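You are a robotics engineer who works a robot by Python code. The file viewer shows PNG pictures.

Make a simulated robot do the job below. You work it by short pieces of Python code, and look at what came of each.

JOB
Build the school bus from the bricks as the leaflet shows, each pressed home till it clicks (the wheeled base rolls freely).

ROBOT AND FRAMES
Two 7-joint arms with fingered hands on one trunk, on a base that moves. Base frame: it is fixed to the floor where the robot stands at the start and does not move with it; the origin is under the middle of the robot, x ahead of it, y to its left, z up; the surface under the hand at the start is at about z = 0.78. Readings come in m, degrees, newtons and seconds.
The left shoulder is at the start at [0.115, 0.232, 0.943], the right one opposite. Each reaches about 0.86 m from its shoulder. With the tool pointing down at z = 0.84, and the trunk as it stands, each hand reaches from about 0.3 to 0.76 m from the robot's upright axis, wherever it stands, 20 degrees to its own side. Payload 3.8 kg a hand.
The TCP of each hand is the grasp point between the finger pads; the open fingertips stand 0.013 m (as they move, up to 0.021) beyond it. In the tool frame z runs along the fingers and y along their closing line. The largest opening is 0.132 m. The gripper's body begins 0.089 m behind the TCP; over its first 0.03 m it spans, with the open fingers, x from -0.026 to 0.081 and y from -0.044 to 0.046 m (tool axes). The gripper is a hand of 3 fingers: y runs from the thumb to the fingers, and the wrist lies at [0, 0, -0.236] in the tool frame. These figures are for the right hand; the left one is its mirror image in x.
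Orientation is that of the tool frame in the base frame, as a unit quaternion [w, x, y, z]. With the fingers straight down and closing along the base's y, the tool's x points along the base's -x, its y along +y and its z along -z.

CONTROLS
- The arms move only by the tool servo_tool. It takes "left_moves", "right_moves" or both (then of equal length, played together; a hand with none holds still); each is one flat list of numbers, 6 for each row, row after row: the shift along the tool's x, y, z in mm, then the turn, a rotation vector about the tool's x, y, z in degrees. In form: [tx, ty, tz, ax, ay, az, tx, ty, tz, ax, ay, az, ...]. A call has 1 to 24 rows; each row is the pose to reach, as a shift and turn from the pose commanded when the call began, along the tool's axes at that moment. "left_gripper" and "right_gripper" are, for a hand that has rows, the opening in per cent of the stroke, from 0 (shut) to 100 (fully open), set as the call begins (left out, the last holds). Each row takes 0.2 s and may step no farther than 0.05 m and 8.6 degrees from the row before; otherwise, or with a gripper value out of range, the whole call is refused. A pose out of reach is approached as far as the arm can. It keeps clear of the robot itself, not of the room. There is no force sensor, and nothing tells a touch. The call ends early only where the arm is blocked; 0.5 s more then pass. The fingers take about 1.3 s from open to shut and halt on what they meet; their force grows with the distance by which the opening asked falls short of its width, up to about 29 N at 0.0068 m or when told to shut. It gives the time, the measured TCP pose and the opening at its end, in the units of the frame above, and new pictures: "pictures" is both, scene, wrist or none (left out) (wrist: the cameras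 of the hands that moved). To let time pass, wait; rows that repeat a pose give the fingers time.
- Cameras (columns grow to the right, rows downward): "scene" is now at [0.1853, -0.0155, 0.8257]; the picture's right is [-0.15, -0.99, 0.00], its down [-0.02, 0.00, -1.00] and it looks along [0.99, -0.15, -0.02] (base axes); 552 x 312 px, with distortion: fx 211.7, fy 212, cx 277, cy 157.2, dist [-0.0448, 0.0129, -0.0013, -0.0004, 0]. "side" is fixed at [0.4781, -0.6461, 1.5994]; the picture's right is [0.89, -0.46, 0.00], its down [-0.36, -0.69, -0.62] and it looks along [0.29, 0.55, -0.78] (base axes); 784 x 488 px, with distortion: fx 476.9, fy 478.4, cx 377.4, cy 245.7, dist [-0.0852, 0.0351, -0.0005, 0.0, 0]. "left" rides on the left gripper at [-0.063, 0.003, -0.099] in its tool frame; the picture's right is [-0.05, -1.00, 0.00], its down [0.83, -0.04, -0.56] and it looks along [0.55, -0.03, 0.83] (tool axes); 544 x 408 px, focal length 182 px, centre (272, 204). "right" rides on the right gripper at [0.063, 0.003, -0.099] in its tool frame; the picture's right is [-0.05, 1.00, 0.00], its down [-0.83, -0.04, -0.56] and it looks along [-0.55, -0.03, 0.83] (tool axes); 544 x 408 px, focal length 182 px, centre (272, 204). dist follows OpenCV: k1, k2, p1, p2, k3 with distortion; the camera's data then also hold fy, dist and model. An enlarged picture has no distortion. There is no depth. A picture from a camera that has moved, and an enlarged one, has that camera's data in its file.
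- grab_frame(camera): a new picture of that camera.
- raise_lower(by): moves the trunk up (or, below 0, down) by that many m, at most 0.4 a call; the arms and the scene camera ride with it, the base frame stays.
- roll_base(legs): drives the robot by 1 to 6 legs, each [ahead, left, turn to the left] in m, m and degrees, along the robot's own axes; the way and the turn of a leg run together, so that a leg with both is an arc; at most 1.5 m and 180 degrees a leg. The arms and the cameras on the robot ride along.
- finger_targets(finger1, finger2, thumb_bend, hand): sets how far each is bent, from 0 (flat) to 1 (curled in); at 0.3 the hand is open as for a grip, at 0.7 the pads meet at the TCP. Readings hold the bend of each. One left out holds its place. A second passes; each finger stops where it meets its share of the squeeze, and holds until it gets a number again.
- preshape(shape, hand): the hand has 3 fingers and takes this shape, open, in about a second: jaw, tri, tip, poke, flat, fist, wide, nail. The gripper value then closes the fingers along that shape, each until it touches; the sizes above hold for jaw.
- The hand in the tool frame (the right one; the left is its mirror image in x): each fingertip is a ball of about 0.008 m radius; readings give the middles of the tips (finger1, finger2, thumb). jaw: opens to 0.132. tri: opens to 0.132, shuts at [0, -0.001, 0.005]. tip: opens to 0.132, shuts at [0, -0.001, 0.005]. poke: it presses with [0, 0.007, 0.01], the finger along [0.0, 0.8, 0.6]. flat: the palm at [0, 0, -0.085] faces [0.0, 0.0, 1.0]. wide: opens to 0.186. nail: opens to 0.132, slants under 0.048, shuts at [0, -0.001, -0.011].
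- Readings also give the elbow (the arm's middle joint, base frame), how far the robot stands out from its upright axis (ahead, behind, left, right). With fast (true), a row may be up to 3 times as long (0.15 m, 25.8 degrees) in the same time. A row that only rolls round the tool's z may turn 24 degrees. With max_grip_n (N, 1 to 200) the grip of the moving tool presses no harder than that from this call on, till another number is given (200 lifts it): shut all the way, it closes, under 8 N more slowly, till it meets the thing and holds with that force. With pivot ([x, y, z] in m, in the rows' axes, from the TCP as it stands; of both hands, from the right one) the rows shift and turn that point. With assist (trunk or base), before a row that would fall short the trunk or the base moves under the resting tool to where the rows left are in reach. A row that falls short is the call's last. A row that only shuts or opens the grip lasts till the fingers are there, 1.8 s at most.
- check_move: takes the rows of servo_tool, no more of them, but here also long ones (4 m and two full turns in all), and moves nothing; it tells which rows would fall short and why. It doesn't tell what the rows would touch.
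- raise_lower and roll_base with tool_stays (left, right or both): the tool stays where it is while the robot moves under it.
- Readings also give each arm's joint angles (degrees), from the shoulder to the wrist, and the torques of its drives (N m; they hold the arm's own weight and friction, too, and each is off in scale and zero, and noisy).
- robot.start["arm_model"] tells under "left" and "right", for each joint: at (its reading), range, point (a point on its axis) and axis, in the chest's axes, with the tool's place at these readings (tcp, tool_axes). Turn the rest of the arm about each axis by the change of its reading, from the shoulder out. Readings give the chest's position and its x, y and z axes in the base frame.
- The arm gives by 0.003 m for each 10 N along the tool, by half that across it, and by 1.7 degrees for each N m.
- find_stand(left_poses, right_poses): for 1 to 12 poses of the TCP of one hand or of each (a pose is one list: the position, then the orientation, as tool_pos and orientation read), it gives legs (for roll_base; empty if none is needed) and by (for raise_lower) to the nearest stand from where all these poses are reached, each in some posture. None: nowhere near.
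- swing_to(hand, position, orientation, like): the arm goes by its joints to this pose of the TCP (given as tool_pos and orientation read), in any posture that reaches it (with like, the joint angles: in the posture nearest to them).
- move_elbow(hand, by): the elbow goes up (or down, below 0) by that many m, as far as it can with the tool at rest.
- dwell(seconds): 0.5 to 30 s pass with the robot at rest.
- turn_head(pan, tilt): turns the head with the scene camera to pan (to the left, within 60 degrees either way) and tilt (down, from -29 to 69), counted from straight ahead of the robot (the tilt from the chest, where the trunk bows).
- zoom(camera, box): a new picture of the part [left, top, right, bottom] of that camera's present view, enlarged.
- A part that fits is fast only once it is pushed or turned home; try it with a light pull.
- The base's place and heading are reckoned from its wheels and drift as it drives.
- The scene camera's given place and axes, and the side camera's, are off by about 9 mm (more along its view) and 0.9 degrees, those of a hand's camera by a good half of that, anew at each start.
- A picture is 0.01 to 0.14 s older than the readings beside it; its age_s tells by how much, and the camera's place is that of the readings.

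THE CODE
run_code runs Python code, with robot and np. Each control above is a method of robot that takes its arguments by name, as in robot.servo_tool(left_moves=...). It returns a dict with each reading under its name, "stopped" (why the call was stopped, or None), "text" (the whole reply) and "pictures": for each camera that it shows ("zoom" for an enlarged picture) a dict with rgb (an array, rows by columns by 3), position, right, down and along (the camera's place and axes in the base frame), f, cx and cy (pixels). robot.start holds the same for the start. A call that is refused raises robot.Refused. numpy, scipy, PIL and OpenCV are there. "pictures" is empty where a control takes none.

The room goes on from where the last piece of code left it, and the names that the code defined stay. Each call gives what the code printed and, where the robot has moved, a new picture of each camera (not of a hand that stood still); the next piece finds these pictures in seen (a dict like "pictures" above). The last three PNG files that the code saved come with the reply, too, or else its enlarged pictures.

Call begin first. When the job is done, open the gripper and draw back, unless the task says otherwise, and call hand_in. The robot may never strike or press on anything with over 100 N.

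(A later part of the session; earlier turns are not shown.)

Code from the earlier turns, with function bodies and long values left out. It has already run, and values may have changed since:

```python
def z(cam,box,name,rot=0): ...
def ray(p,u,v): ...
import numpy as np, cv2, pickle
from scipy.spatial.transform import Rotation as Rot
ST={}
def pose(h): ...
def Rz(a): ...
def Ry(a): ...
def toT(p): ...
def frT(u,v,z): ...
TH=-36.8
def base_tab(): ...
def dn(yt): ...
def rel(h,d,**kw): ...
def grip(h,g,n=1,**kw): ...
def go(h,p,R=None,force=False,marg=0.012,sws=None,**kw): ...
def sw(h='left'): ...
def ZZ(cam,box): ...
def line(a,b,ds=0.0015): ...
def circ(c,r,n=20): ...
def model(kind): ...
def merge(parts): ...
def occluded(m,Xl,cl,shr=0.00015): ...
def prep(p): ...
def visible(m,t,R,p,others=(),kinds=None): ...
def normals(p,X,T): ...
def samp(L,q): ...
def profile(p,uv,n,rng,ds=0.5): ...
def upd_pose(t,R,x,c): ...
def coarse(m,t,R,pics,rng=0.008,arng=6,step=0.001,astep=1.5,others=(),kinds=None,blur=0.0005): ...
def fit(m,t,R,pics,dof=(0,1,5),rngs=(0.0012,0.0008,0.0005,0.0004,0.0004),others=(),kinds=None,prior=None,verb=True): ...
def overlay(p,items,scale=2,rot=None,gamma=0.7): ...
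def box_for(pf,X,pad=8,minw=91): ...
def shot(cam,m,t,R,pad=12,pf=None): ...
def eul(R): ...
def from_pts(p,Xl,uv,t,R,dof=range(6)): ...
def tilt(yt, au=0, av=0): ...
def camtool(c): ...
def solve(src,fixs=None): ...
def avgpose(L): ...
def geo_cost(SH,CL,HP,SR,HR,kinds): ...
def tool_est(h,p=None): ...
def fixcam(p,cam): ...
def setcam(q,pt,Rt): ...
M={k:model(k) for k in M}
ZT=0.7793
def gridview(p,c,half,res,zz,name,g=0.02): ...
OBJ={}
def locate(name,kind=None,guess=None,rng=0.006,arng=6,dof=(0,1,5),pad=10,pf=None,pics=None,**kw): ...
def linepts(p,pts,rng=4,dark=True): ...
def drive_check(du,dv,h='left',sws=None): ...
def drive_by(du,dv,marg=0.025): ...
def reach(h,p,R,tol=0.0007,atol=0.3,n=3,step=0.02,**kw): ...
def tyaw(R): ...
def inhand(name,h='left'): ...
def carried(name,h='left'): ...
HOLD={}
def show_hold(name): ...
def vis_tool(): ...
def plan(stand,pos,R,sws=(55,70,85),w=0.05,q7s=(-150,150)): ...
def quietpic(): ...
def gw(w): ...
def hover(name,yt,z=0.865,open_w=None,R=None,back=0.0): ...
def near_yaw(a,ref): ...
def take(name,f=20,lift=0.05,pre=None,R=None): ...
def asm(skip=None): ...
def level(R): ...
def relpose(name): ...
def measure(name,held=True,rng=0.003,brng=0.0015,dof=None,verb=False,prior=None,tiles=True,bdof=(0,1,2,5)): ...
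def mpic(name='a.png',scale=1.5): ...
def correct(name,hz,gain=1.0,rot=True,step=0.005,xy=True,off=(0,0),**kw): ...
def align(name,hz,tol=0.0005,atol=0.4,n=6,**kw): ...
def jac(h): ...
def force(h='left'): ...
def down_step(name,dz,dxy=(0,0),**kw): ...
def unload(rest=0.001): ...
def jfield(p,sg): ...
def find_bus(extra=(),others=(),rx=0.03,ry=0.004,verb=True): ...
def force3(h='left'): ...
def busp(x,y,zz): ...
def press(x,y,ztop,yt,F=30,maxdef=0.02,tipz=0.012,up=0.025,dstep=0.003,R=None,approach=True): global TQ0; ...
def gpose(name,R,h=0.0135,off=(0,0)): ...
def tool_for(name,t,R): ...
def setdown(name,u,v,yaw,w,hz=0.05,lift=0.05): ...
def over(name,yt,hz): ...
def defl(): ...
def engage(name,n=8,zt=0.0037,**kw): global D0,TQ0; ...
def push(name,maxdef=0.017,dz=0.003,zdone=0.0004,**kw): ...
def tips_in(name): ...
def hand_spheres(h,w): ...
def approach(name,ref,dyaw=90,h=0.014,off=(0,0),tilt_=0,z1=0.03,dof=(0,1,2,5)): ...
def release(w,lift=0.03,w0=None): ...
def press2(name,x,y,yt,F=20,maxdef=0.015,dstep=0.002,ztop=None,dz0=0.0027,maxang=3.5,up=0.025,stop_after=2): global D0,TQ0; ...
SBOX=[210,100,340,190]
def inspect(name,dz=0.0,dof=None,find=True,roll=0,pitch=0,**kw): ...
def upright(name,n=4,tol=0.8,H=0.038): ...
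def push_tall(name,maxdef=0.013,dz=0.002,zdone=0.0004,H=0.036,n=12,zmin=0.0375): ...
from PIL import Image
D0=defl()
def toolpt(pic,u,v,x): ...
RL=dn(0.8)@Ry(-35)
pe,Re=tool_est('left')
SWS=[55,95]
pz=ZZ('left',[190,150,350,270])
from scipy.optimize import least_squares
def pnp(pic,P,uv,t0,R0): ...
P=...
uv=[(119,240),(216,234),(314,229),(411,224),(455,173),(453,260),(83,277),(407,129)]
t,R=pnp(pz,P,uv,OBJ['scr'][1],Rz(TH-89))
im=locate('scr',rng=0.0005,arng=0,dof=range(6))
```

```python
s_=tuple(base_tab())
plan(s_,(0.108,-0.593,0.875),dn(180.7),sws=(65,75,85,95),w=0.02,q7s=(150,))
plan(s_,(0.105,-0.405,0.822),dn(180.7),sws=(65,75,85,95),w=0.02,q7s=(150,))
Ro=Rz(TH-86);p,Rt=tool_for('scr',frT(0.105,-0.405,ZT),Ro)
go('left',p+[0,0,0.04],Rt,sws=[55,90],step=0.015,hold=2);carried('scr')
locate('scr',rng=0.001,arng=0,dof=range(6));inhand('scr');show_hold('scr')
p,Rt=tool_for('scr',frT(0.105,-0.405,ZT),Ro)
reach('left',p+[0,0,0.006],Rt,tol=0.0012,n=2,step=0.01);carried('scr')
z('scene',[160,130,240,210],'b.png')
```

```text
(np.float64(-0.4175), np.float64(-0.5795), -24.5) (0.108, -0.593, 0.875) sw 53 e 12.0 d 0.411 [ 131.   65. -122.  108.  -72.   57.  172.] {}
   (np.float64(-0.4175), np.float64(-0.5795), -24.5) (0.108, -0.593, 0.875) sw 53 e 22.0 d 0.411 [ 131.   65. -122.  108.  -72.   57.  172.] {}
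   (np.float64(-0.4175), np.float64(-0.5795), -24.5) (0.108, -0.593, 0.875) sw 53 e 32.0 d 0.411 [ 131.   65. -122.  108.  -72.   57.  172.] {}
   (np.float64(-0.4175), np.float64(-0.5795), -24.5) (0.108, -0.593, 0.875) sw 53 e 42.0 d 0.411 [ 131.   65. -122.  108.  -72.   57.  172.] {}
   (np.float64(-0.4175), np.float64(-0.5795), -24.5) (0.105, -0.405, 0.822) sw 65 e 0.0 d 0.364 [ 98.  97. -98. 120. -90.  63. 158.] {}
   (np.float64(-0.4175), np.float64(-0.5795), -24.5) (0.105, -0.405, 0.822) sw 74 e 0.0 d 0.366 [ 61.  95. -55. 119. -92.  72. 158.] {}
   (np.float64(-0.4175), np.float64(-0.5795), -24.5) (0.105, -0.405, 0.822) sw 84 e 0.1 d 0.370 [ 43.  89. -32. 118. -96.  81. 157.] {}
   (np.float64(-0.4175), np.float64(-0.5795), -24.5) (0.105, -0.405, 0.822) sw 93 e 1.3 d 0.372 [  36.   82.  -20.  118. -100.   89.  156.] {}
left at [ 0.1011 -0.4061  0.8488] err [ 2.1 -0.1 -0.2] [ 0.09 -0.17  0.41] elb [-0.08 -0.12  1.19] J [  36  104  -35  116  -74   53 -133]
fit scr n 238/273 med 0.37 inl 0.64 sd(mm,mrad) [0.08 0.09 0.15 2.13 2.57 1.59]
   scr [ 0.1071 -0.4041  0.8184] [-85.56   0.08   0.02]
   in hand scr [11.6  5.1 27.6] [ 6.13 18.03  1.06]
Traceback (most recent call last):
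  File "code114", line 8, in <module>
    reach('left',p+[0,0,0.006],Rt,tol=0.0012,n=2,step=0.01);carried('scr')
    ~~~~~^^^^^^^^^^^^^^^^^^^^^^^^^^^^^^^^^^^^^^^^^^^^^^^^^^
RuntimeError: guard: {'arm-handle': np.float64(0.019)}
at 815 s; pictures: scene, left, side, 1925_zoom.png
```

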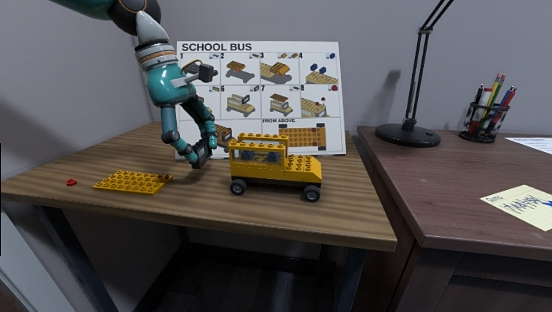

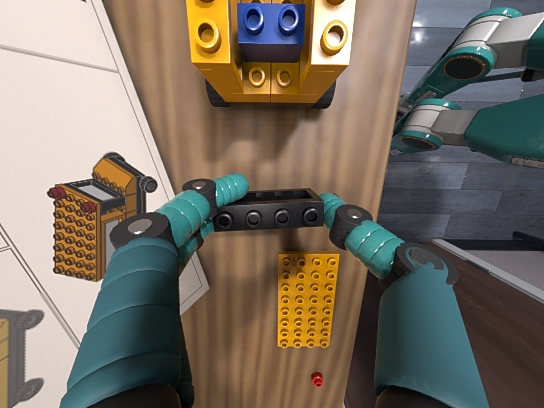

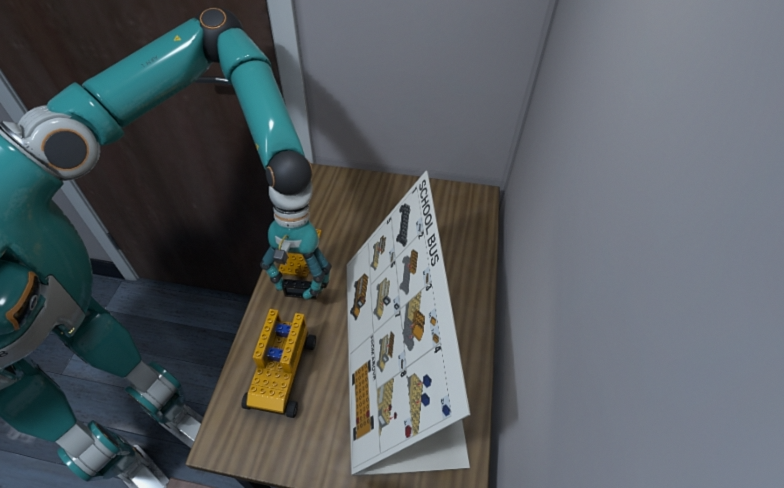

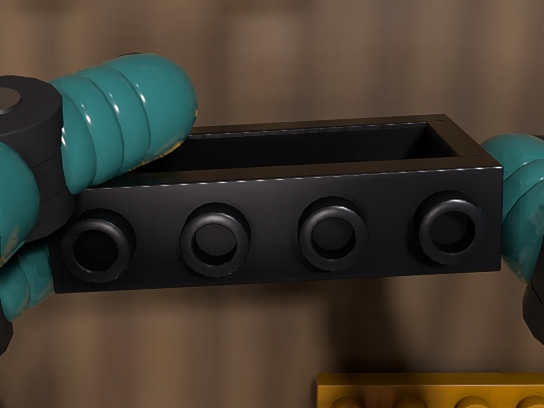

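```python
print(sw());SWS=[55,85]
reach('left',p+[0,0,0.006],Rt,tol=0.0012,n=2,step=0.01);carried('scr')
locate('scr',rng=0.001,arng=0,dof=range(6));inhand('scr');show_hold('scr')
rel('left',[0,0,ZT-OBJ['scr'][1][2]-0.0012],step=0.002,hold=2,sws=SWS);carried('scr')
locate('scr',rng=0.001,arng=0,dof=range(6));inhand('scr');show_hold('scr');print('defl',defl())
z('scene',[160,130,240,210],'b.png')
```

```text
68.3
left at [ 0.0984 -0.4067  0.8147] off [-0.4  1.  -0.4] 0.14 n 2 elb [-0.07 -0.13  1.17] J [  38  100  -42  115  -79   50 -132]
fit scr n 244/275 med 0.36 inl 0.67 sd(mm,mrad) [0.08 0.09 0.18 2.09 2.56 1.62]
   scr [ 0.1041 -0.4044  0.7848] [-85.99   0.01   0.12]
   in hand scr [11.6  5.1 27.7] [ 6.17 17.96  1.08]
left at [ 0.0983 -0.409   0.8073] err [ 0.9 -1.6 -0.8] [-0.04 -0.26 -0.05] elb [-0.08 -0.13  1.16] J [  38   99  -42  115  -80   50 -132]
fit scr n 238/275 med 0.33 inl 0.65 sd(mm,mrad) [0.08 0.1  0.17 2.16 2.81 1.66]
   scr [ 0.1042 -0.4055  0.7789] [-86.     0.27   0.07]
   in hand scr [11.7  5.1 27.3] [ 6.16 18.22  1.04]
defl 0.0003228336741269988
at 819 s; pictures: scene, left, side, b.png
```

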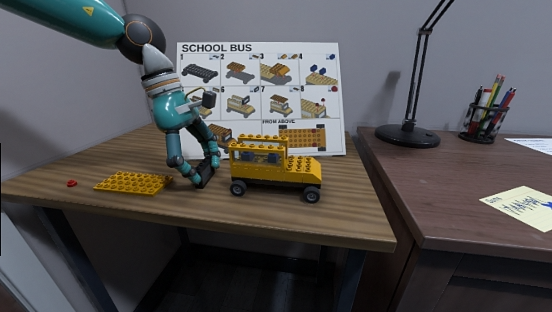

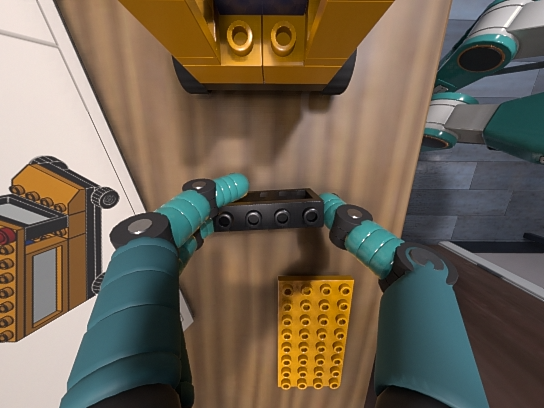

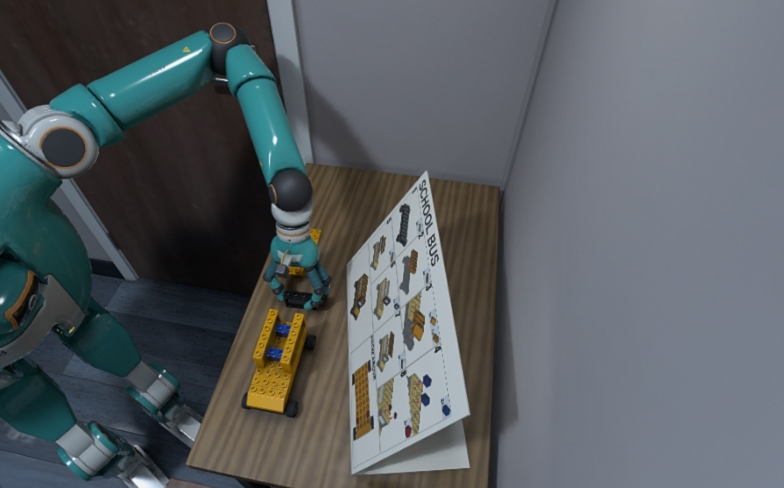

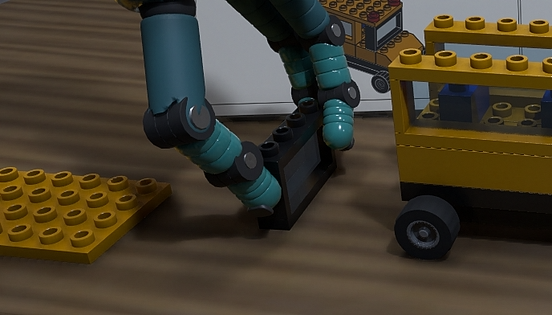

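```python
grip('left',0,n=2,max_grip_n=5)
for w in (0.064,0.074,0.092): grip('left',gw(w))
OBJ['scr']=('scr',np.r_[OBJ['scr'][1][:2],ZT],level(OBJ['scr'][2]))
im=locate('scr',rng=0.004,arng=6,dof=range(6));tips_in('scr');im.save('a.png')
z('scene',[160,130,240,210],'b.png')
```

```text
width 0.0509 tips [[-0.0117, 0.03, 0.0057], [0.0121, 0.0402, 0.0055], [-0.0001, -0.0331, 0.0045]]
width 0.0651 tips [[-0.0129, 0.0397, 0.0048], [0.0123, 0.0429, 0.0055], [-0.0003, -0.0406, 0.0039]]
width 0.0729 tips [[-0.0117, 0.0441, 0.0051], [0.0125, 0.0442, 0.0053], [-0.0001, -0.0456, 0.0038]]
width 0.0885 tips [[-0.0121, 0.0544, 0.0043], [0.0124, 0.0527, 0.0046], [-0.0002, -0.0554, 0.0036]]
fit scr n 303/332 med 0.29 inl 0.73 sd(mm,mrad) [0.06 0.05 0.11 1.63 1.92 1.1 ]
   scr [ 0.1007 -0.4047  0.779 ] [-85.31   0.18  -0.09]
tips [array([21.1, 50.6, 29.1]), array([-2.1, 51.7, 21.2]), array([ -2.8, -57.1,  24.2])] cmd-est [-2.6  0.5  0.5]
at 823 s; pictures: scene, left, side, a.png, b.png
```

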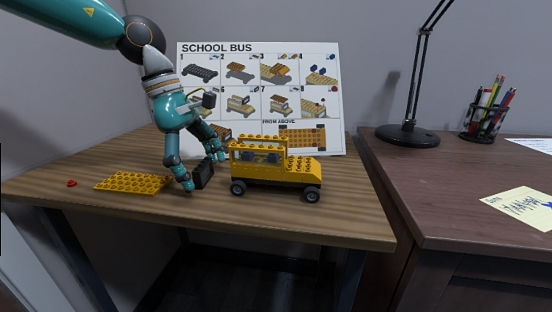

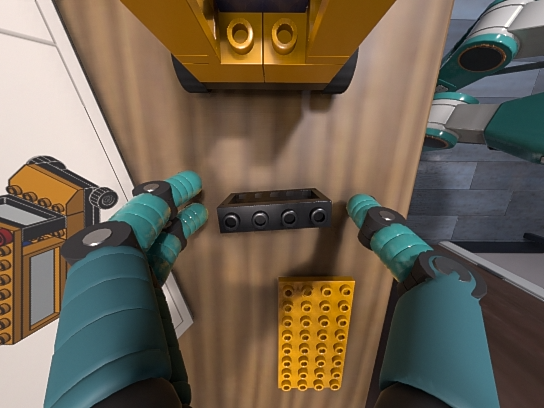

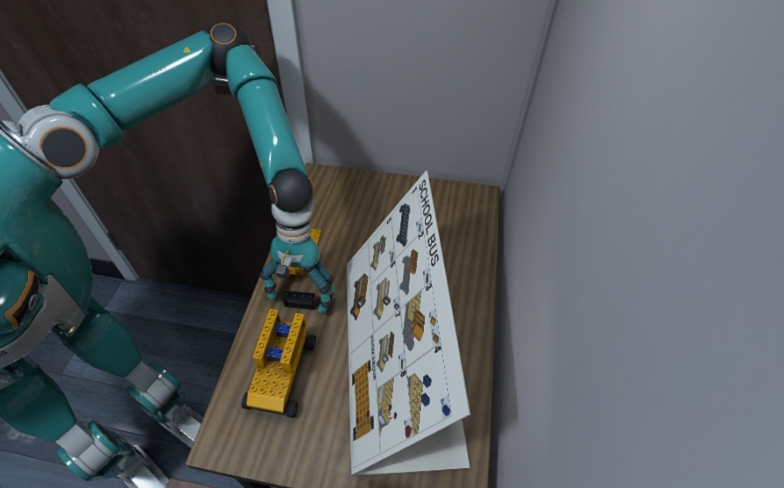

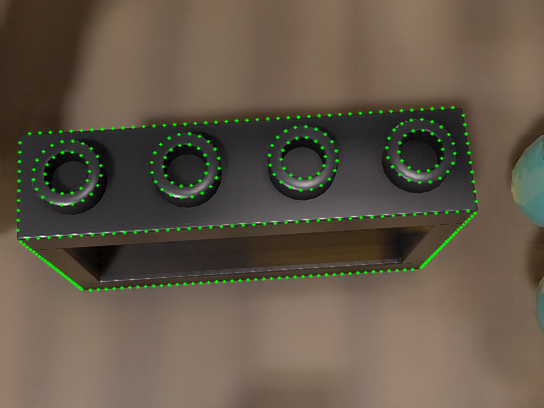

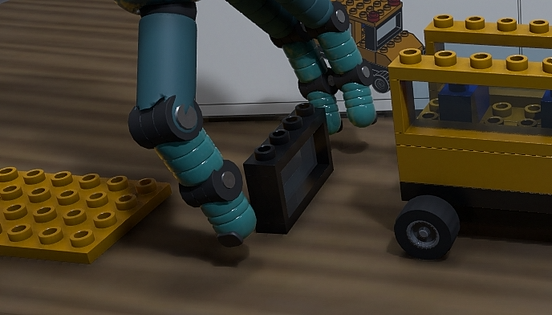

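```python
rel('left',[0,0,0.07],step=0.012,sws=SWS)
go('left',frT(0.10,-0.405,0.90),dn(4.7),sws=SWS,grip=gw(0.03),hold=1)
im=approach('scr',4.7,dyaw=90,h=0.0368,z1=0.03);im.save('a.png')
for du,dv in [(-0.02,-0.07),(-0.03,-0.10),(-0.04,-0.13)]:
    s_=tuple(np.array(base_tab())+[du,dv,0])
    plan(s_,(0.108,-0.593,0.875),dn(180.7),sws=(75,95),w=0.02,q7s=(150,))
    print(drive_check(du,dv))
print({k:v for k,v in ST.items() if 'out' in k or 'stand' in k}, toT(pose('right')[0]),toT(ST['right_elbow']))
```

```text
left at [ 0.0966 -0.4073  0.8768] err [ 0.6  0.8 -1.3] [0.07 0.07 0.05] elb [-0.09 -0.13  1.21] J [  40  107  -37  118  -70   54 -134]
left at [ 0.1004 -0.4043  0.8985] err [ 0.7  0.3 -1.5] [-0.03 -0.11 -0.06] elb [-0.05 -0.15  1.16] J [ 54  95 -35 118 -86  85 -20]
fit scr n 249/368 med 0.37 inl 0.55 sd(mm,mrad) [0.13 0.07 0.35 1.27]
   scr [ 0.0997 -0.4056  0.7784] [-85.51   0.18  -0.09]
left at [ 0.0985 -0.4061  0.852 ] off [-1.3  0.3  0.9] 0.14 n 2 elb [-0.05 -0.15  1.14] J [ 50  91 -38 118 -92  81 -19]
fit scr n 278/368 med 0.39 inl 0.63 sd(mm,mrad) [0.1  0.05 0.23 1.27]
   scr [ 0.0997 -0.4052  0.7786] [-85.41   0.18  -0.09]
left at [ 0.0988 -0.404   0.8211] off [0.  1.6 0.5] 0.06 n 3 elb [-0.05 -0.15  1.12] J [ 48  89 -40 117 -96  78 -19]
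fit scr n 279/364 med 0.41 inl 0.60 sd(mm,mrad) [0.1  0.05 0.17 1.37]
   scr [ 0.0997 -0.4054  0.7787] [-85.32   0.18  -0.09]
tips [array([-24. ,  11.1,  37.3]), array([-25.3, -12.2,  37. ]), array([22.6, -1.6, 38.4])] cmd-est [-0.8 -0.3  1. ]
   (np.float64(-0.4375), np.float64(-0.6495), np.float64(-24.5)) (0.108, -0.593, 0.875) sw 75 e 0.0 d 0.400 [102.  81. -86. 111. -85.  76. 167.] {}
   (np.float64(-0.4375), np.float64(-0.6495), np.float64(-24.5)) (0.108, -0.593, 0.875) sw 94 e 0.0 d 0.403 [ 74.  74. -48. 110. -94.  93. 168.] {}
{'hand-leaf': 0.077}
   (np.float64(-0.4475), np.float64(-0.6795), np.float64(-24.5)) (0.108, -0.593, 0.875) sw 74 e 0.0 d 0.401 [ 99.  85. -84. 111. -85.  76. 163.] {}
   (np.float64(-0.4475), np.float64(-0.6795), np.float64(-24.5)) (0.108, -0.593, 0.875) sw 95 e 0.0 d 0.405 [ 69.  77. -43. 110. -94.  93. 163.] {}
{'hand-leaf': 0.077}
   (np.float64(-0.45749999999999996), np.float64(-0.7095), np.float64(-24.5)) (0.108, -0.593, 0.875) sw 75 e 0.0 d 0.405 [ 95.  89. -81. 110. -84.  76. 158.] {}
   (np.float64(-0.45749999999999996), np.float64(-0.7095), np.float64(-24.5)) (0.108, -0.593, 0.875) sw 94 e 0.0 d 0.409 [ 63.  80. -38. 109. -94.  93. 158.] {}
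{'hand-leaf': 0.077}
{'stands out': [0.478, 0.28, 0.616, 0.357], "right joints allow a turn about the tool's z of": [160.0, -200.0], "left joints allow a turn about the tool's z of": [150.0, -190.0]} [-0.2016 -0.9777  1.0802] [-0.2044 -0.6778  1.293 ]
at 833 s; pictures: scene, left, side, a.png
```

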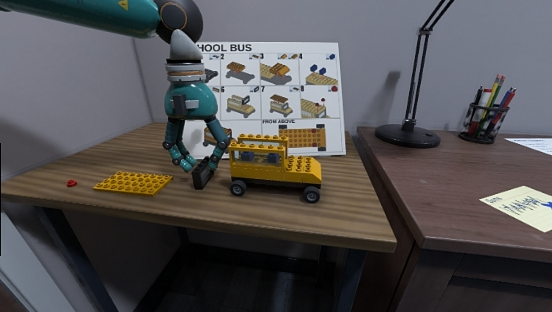

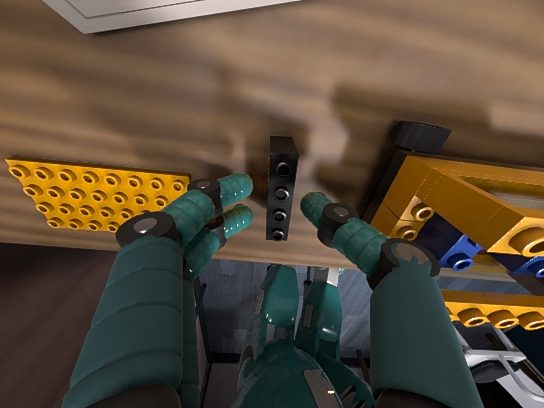

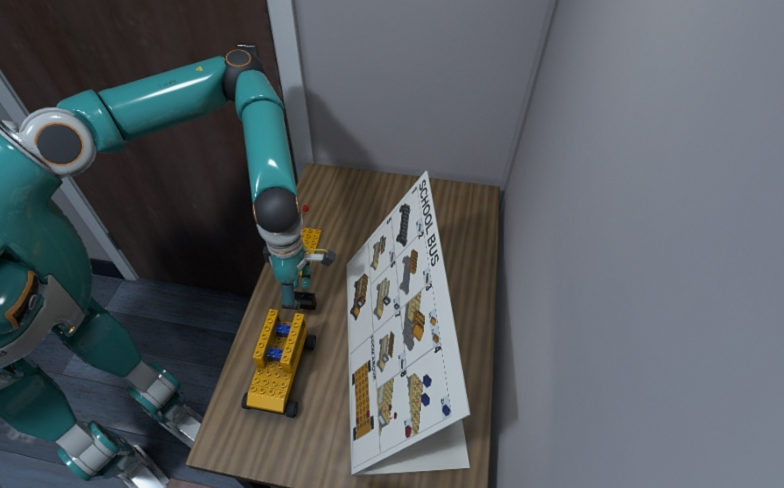

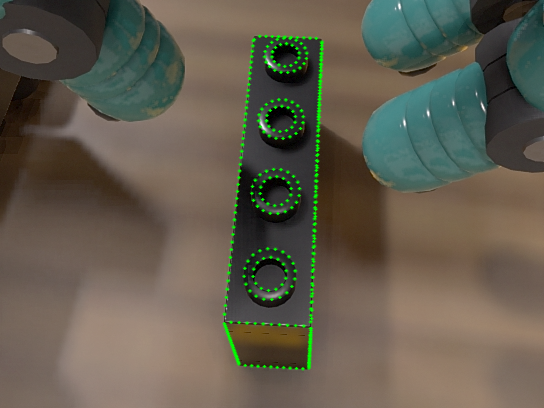

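```python
rel('left',[0,0,-0.0012],step=0.001,hold=2,sws=SWS);locate('scr',rng=0.001,arng=0,dof=(0,1,2,5));tips_in('scr')
im=take('scr',f=9,lift=0.02,pre=0.022)
grip('left',0,n=2,max_grip_n=16)
carried('scr')
im2=locate('scr',rng=0.003,arng=4.5,dof=range(6));inhand('scr');show_hold('scr');tips_in('scr')
im2.save('a.png')
```

```text
left at [ 0.0995 -0.4053  0.8196] err [ 0.6 -1.1 -1.3] [0.33 0.04 0.08] elb [-0.04 -0.15  1.12] J [ 48  89 -40 117 -96  78 -19]
fit scr n 293/364 med 0.37 inl 0.66 sd(mm,mrad) [0.1  0.06 0.17 1.26]
   scr [ 0.1006 -0.4058  0.7781] [-85.36   0.18  -0.09]
tips [array([-23.2,  11.2,  36.3]), array([-24.4, -12.1,  35.9]), array([23.4, -1.5, 37.3])] cmd-est [-0.9  1.2  1.5]
width 0.0219 tips [[-0.0118, 0.0193, 0.0061], [0.0118, 0.0192, 0.0062], [0.0003, -0.0196, 0.0032]]
width 0.0105 tips [[-0.0114, 0.0122, 0.0056], [0.0119, 0.013, 0.0049], [0.0001, -0.0151, 0.0043]]
   in hand scr [-0.7 -0.8 41.3] [-90.01   0.09  -0.23]
left at [ 0.0986 -0.4057  0.8405] err [-0.4 -0.9 -0.4] [0.33 0.04 0.08] elb [-0.05 -0.15  1.13] J [ 49  90 -39 118 -94  80 -19]
width 0.0106
fit scr n 226/274 med 0.28 inl 0.72 sd(mm,mrad) [0.18 0.1  0.16 2.57 3.57 1.53]
   scr [ 0.0985 -0.4071  0.7985] [-85.56  -1.42  -1.44]
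   in hand scr [ 0.4 -1.4 41.1] [-90.16  -1.51  -1.53]
width 0.0105 tips [[-0.0115, 0.0133, 0.0055], [0.0119, 0.013, 0.0049], [-0.0001, -0.0132, 0.0038]]
fit scr n 205/272 med 0.24 inl 0.69 sd(mm,mrad) [0.18 0.11 0.16 2.8  3.88 1.65]
   scr [ 0.0986 -0.407   0.7984] [-85.78  -2.26  -1.14]
   in hand scr [ 0.3 -1.6 40.8] [-90.39  -2.37  -1.2 ]
tips [array([-13.5,  10.9,  36.1]), array([-13. , -12.5,  36.2]), array([13.2, -0.3, 36.5])] cmd-est [0.3 0.9 1.7]
at 839 s; pictures: scene, left, side, a.png
```

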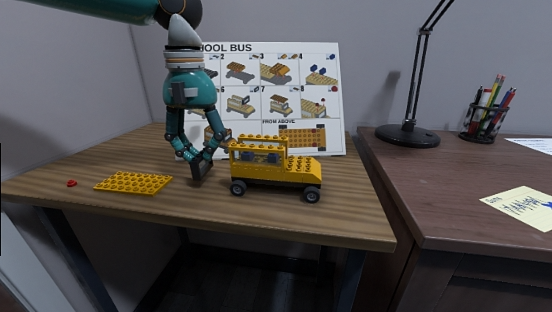

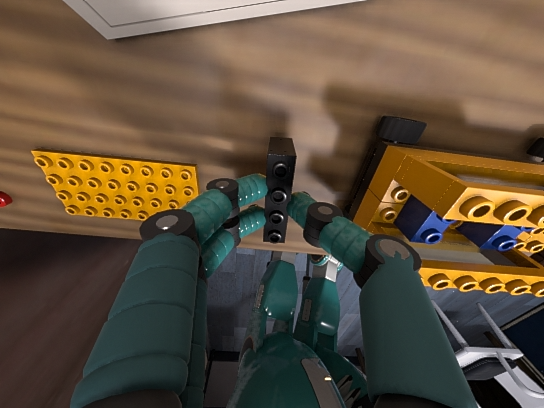

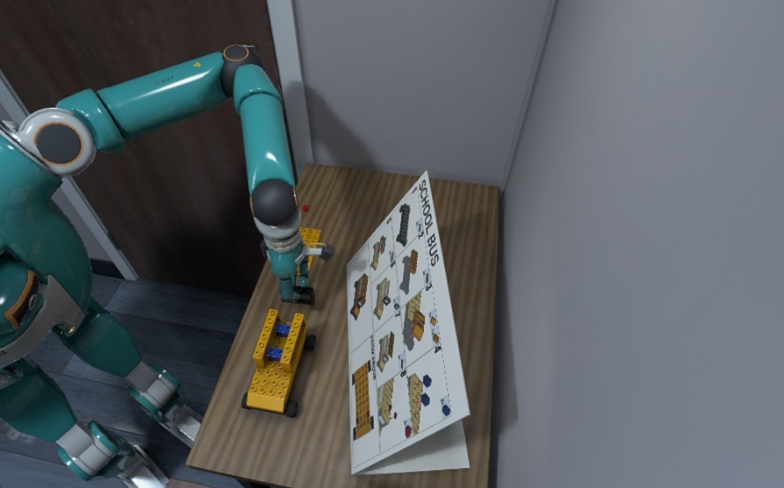

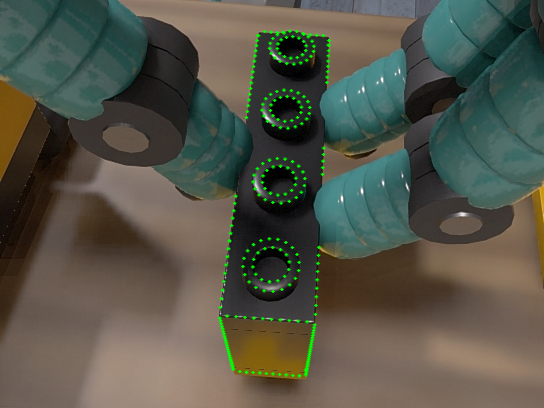

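```python
go('left',frT(0.11,-0.41,0.95),dn(4.7),sws=SWS,step=0.02)
drive_by(-0.03,-0.10)
SWS=[55,95]
go('left',frT(0.10,-0.54,0.955),dn(90),sws=SWS)
go('left',frT(0.105,-0.58,0.955),dn(178),sws=SWS,hold=2)
carried('scr');print(sw())
find_bus(others=[(M['scr'],)+OBJ['scr'][1:]])
over('scr',180.7,0.05)
measure('scr')
mpic()
```

```text
left at [ 0.1103 -0.409   0.9495] err [ 0.8  0.6 -0.5] [ 0.08 -0.14 -0.06] elb [-0.04 -0.15  1.17] J [ 59  94 -32 116 -82  93 -21]
drive clearances {}
base (np.float64(-0.4475), np.float64(-0.6821), -24.5)
left [ 0.0809 -0.511   0.9493] elb [-0.0736 -0.2532  1.1651]
left at [ 0.1004 -0.5412  0.9557] err [-0.4 -1.2  0.7] [-0.   -0.   -0.07] elb [-0.04 -0.28  1.15] J [ 67  86 -35 110 -85  98  66]
left at [ 0.1052 -0.5795  0.9554] err [0.5 0.3 0.4] [ 0.07 -0.15 -0.35] elb [-0.02 -0.32  1.13] J [ 73  79 -39 108 -88 101 158]
98.3
  bus [ 0.1074 -0.5547  0.7986] -89.38 moved [ 1.   0.5 -0. ] score 0.69 next 0.42 inl 0.64
left at [ 0.1078 -0.5941  0.9219] err [-0.3  0.7  0.5] [-0.19  0.01 -0.02] elb [-0.02 -0.32  1.12] J [ 70  77 -41 107 -90  96 161]
  bus [ 0.1074 -0.5553  0.7991] -89.38 moved [0.6 0.  0.6] score 0.70 next 0.40 inl 0.64
  scr rel mm [-1.18 -1.31 49.92] yaw,pitch,roll [-0.   -0.03 -0.55] inl 0.62 0.64 bus [ 0.1074 -0.5553  0.7992] -89.37 hand [-0.5 -1.5 40.3]
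at 850 s; pictures: scene, right, left, side, a.png
```

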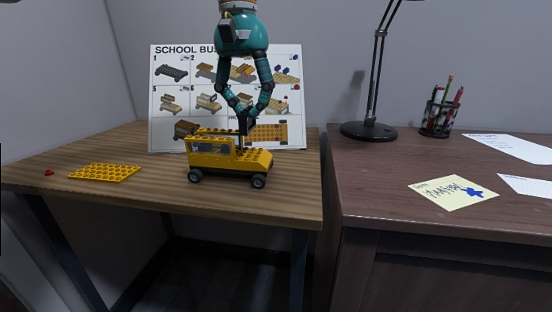

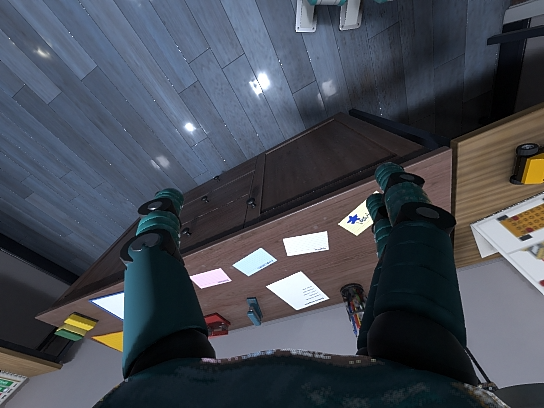

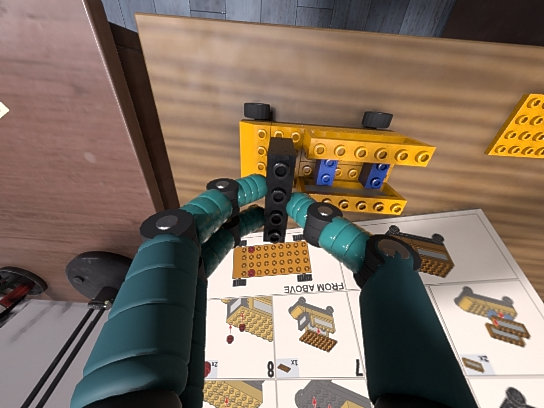

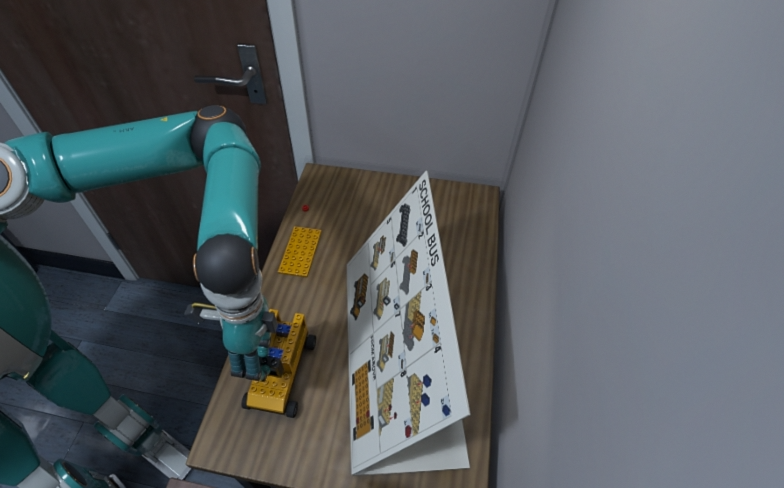

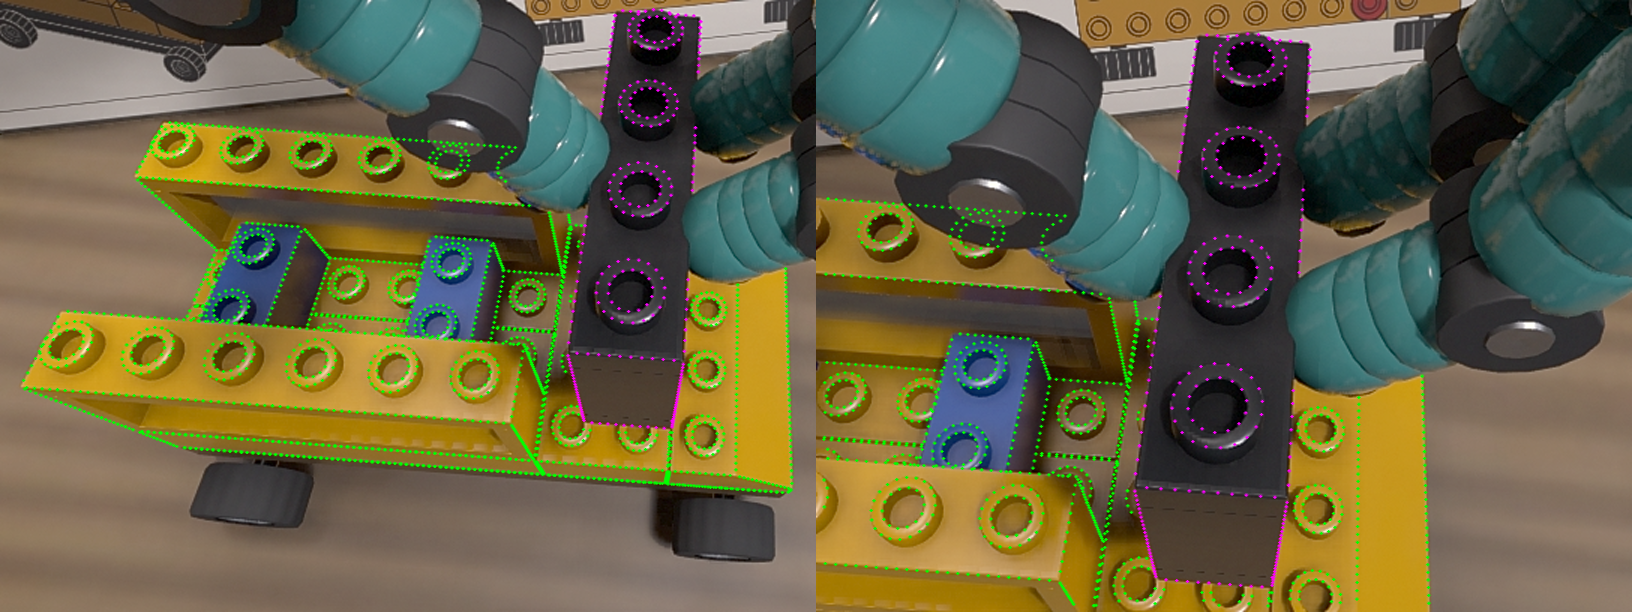

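```python
SBOX0=SBOX;SBOX=[170,105,300,195]
correct('scr',0.025);measure('scr')
correct('scr',0.012);measure('scr')
correct('scr',0.0075);measure('scr')
ok=engage('scr');print(ok)
mpic()
z('scene',SBOX,'b.png')
```

```text
scr rel mm [ 0.96  1.07 25.25] yaw,pitch,roll [-0.11  0.09 -0.05] inl 0.60 0.69 bus [ 0.1076 -0.5553  0.7984] -89.32 hand [-0.6 -1.6 40.2]
  scr rel mm [ 0.54  0.88 12.97] yaw,pitch,roll [-0.13  0.11 -0.  ] inl 0.58 0.74 bus [ 0.1078 -0.5553  0.799 ] -89.38 hand [-0.6 -1.6 40.2]
  scr rel mm [-1.02 -0.71  6.87] yaw,pitch,roll [-0.24  0.02  0.01] inl 0.56 0.74 bus [ 0.1076 -0.5556  0.7987] -89.31 hand [-0.6 -1.6 40.2]
cmd-est [-1.4  1.4 -1.2] F 0.3 w 0.0104   scr rel mm [-0.06  0.47  5.94] yaw,pitch,roll [-0.29 -0.05  0.03] inl 0.57 0.69 bus [ 0.1079 -0.5553  0.7994] -89.33 hand [-0.6 -1.5 40.2]
cmd-est [-0.8  0.6 -0.9] F 0.8 w 0.0104   scr rel mm [ 0.08 -0.51  4.89] yaw,pitch,roll [-0.27  0.01  0.04] inl 0.56 0.74 bus [ 0.1076 -0.5548  0.7986] -89.35 hand [-0.6 -1.5 40.2]
cmd-est [ 0.   1.4 -1.3] F 1.5 w 0.0104   scr rel mm [0.05 0.09 3.43] yaw,pitch,roll [-0.13 -0.13  0.41] inl 0.55 0.73 bus [ 0.1074 -0.5561  0.7991] -89.32 hand [-0.4 -1.4 40. ]
engaged
True
at 856 s; pictures: scene, left, side, a.png, b.png
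```

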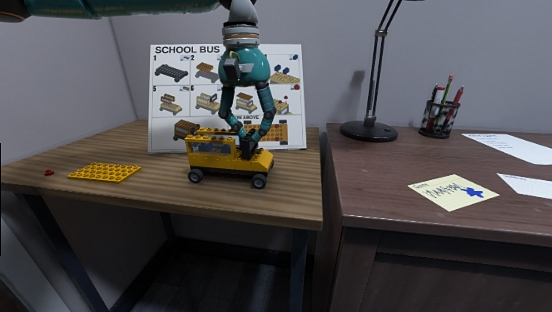

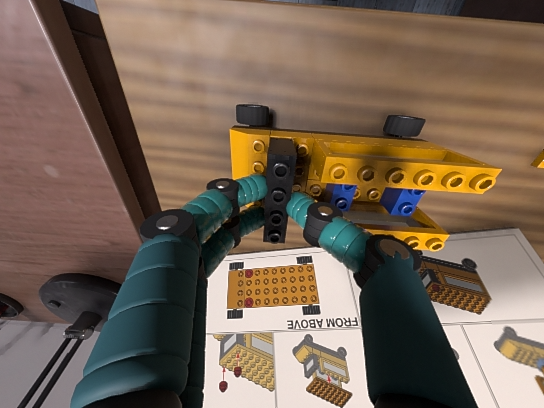

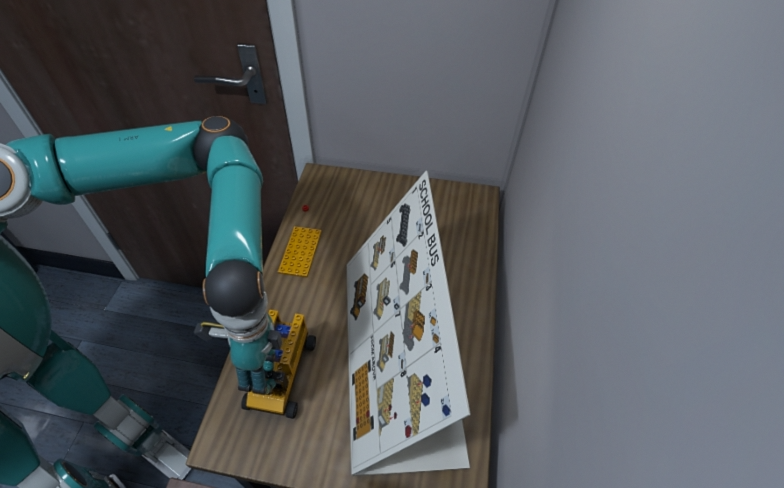

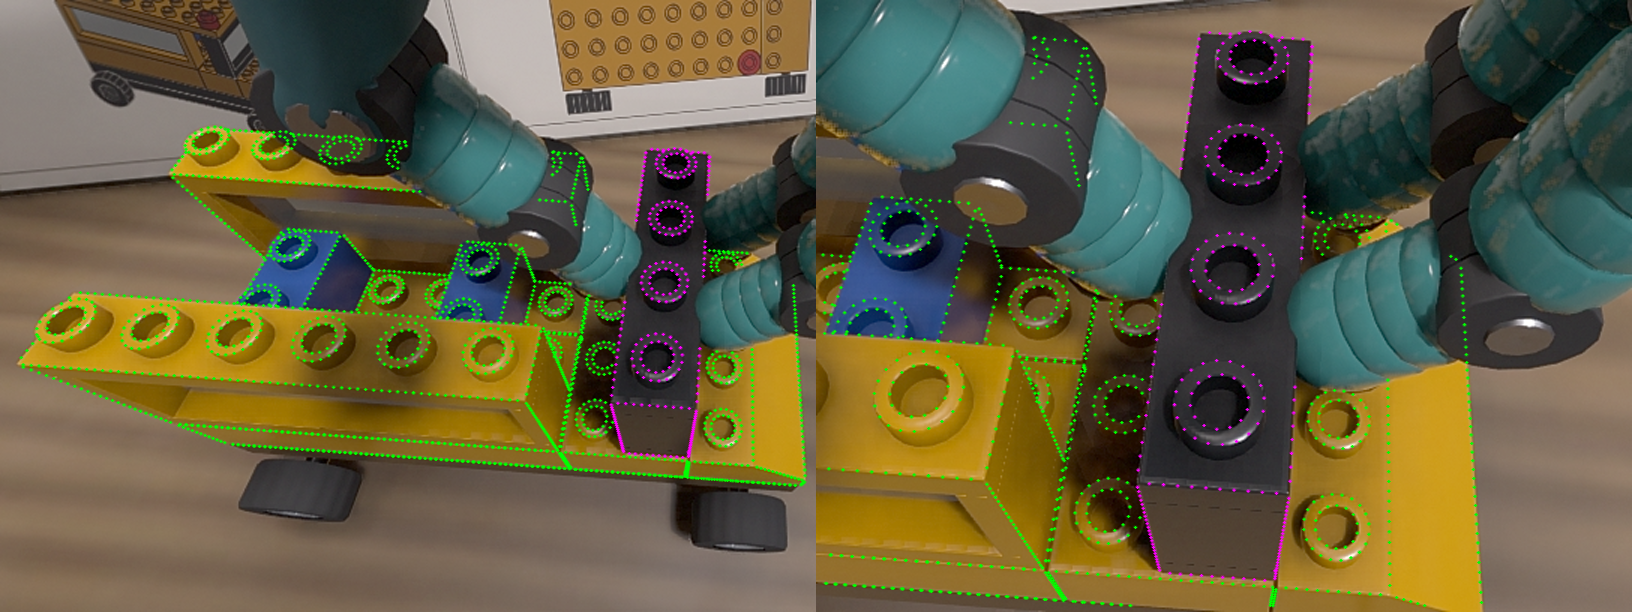

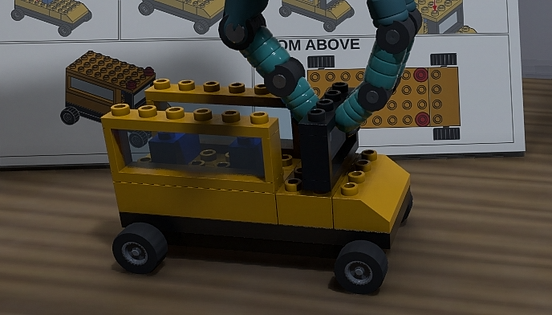

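```python
for i in range(7):
    d,Rl=down_step('scr',0.002,(0,0),bdof=range(6))
    if d[2]<0.0004: print('down');break
    if abs(Rl[0,2])>0.035 or defl()-D0>0.012 or HOLD['scr'][0][2]<0.037 or fit.info['inl']<0.4: print('stop');break
mpic()
z('scene',SBOX,'b.png')
```

```text
cmd-est [ 0.   2.  -2.3] F 4.3 w 0.0104   scr rel mm [0.02 0.12 3.08] yaw,pitch,roll [-0.12 -0.02  0.11] inl 0.56 0.67 bus [ 0.1078 -0.5566  0.7988] -89.35 hand [-0.5 -1.5 39.7]
cmd-est [-0.8  1.6 -3.7] F 7.6 w 0.0105   scr rel mm [-0.01  0.13  2.69] yaw,pitch,roll [-0.1   0.08 -0.14] inl 0.56 0.70 bus [ 0.108  -0.5557  0.799 ] -89.34 hand [-0.7 -1.6 39.3]
cmd-est [-0.3  2.1 -4. ] F 8.5 w 0.0105   scr rel mm [0.02 0.1  1.39] yaw,pitch,roll [-0.1   0.04 -0.71] inl 0.56 0.72 bus [ 0.1076 -0.5565  0.7986] -89.36 hand [-1.1 -1.6 39.3]
cmd-est [-0.3  2.5 -4.8] F 8.3 w 0.0105   scr rel mm [-0.06  0.3   0.02] yaw,pitch,roll [-0.08  0.17 -0.15] inl 0.56 0.70 bus [ 0.1082 -0.5566  0.7987] -89.35 hand [-0.6 -1.7 39.4]
down
at 860 s; pictures: scene, left, side, a.png, b.png
```

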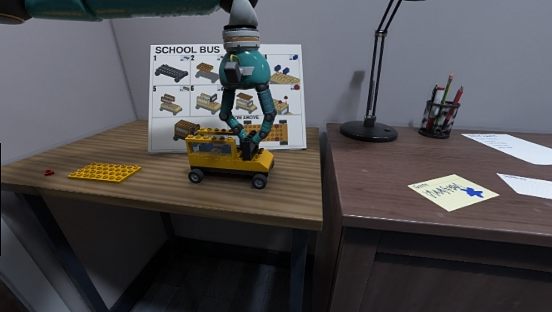

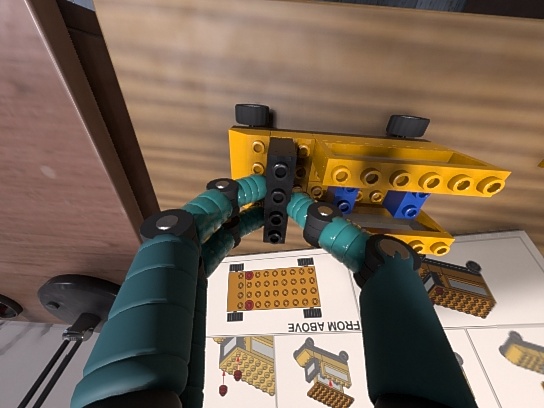

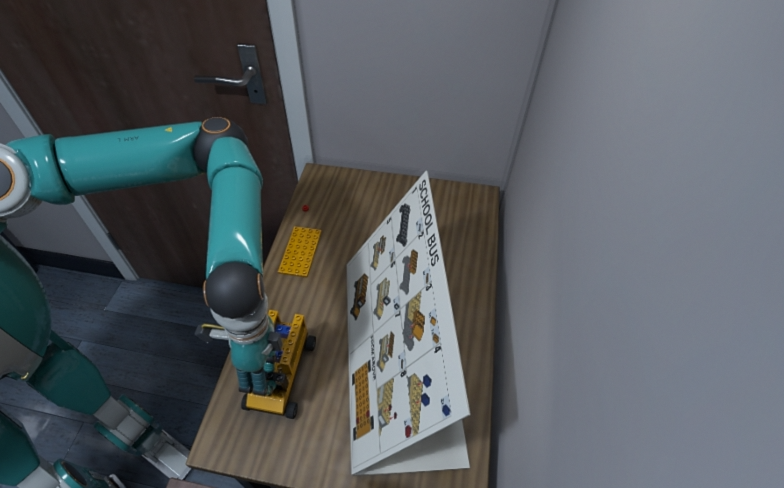

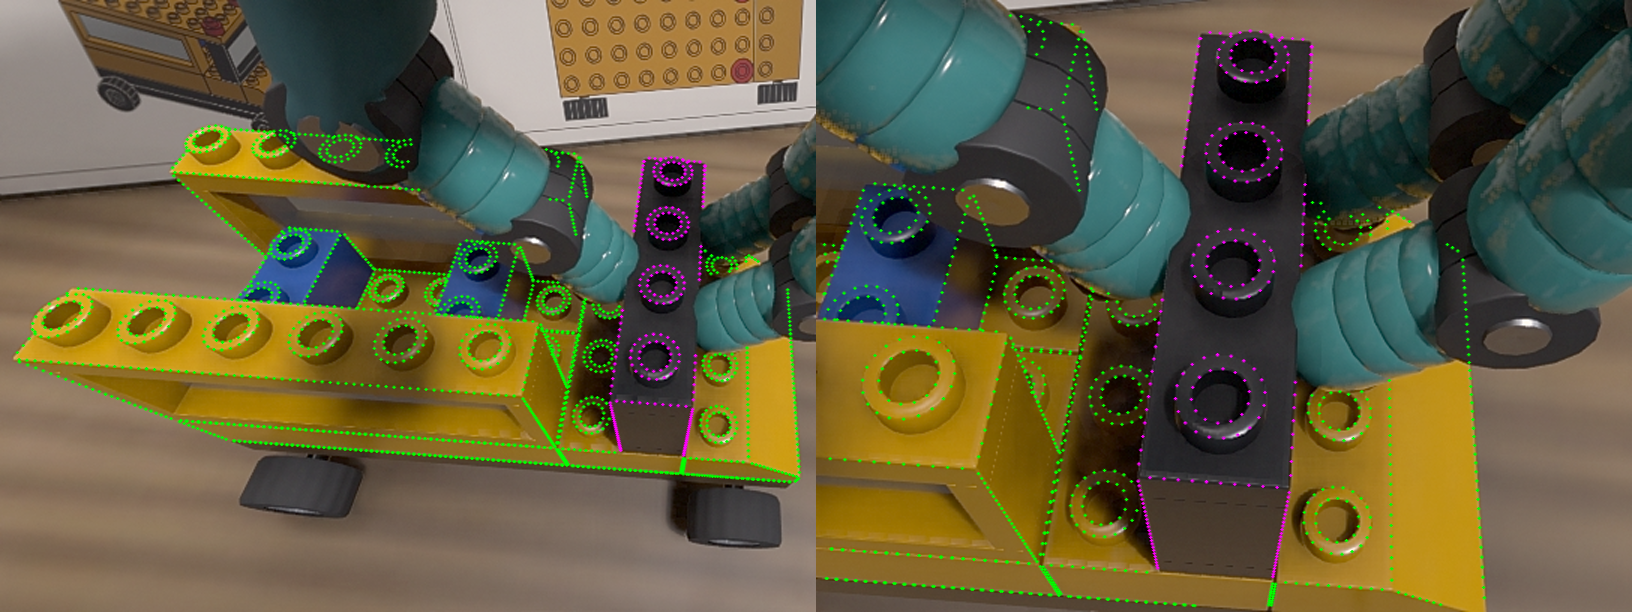

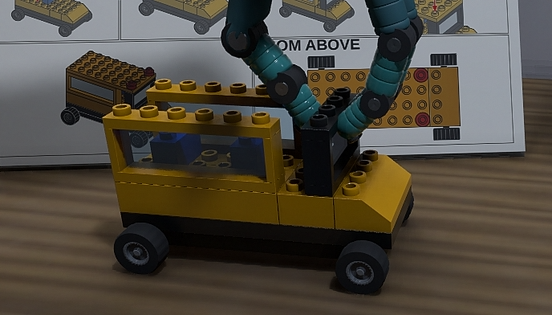

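```python
down_step('scr',0.002,(0,0),bdof=range(6))
down_step('scr',0.0015,(0,0),bdof=range(6))
release(0.028,lift=0.03)
inspect('scr',0.0,bdof=range(6))
mpic()
z('scene',[205,120,285,190],'b.png')
```

```text
cmd-est [-0.   2.  -6.4] F 12.7 w 0.0106   scr rel mm [-0.11  0.38 -0.28] yaw,pitch,roll [-0.07  0.19  0.32] inl 0.55 0.71 bus [ 0.1078 -0.5566  0.799 ] -89.34 hand [-0.3 -1.7 38.9]
cmd-est [ 0.3  1.9 -7.4] F 12.6 w 0.0107   scr rel mm [-0.09  0.31 -0.2 ] yaw,pitch,roll [-0.06  0.18  0.27] inl 0.57 0.71 bus [ 0.1072 -0.5567  0.7988] -89.3 hand [-0.6 -1.7 38.6]
width 0.0215 tips [[-0.0125, 0.0205, 0.0058], [0.0117, 0.02, 0.0057], [-0.0001, -0.02, 0.0042]]
width 0.0262 tips [[-0.0122, 0.0209, 0.0061], [0.0113, 0.0222, 0.0062], [-0.0005, -0.0232, 0.0038]]
left at [ 0.1091 -0.5971  0.899 ] err [-0.1 -0.7  0.8] [ 0.12 -0.15 -0.36] elb [-0.02 -0.32  1.11] J [ 68  76 -42 107 -92  94 161]
  bus [ 0.1071 -0.5561  0.7984] -89.38 moved [-0.6 -0.  -0.4] score 0.67 next 0.38 inl 0.62
  scr rel mm [-0.08  0.31 -0.43] yaw,pitch,roll [-0.01  0.19  0.23] inl 0.60 0.67 bus [ 0.1072 -0.5561  0.7984] -89.38 hand
at 866 s; pictures: scene, left, side, a.png, b.png
```

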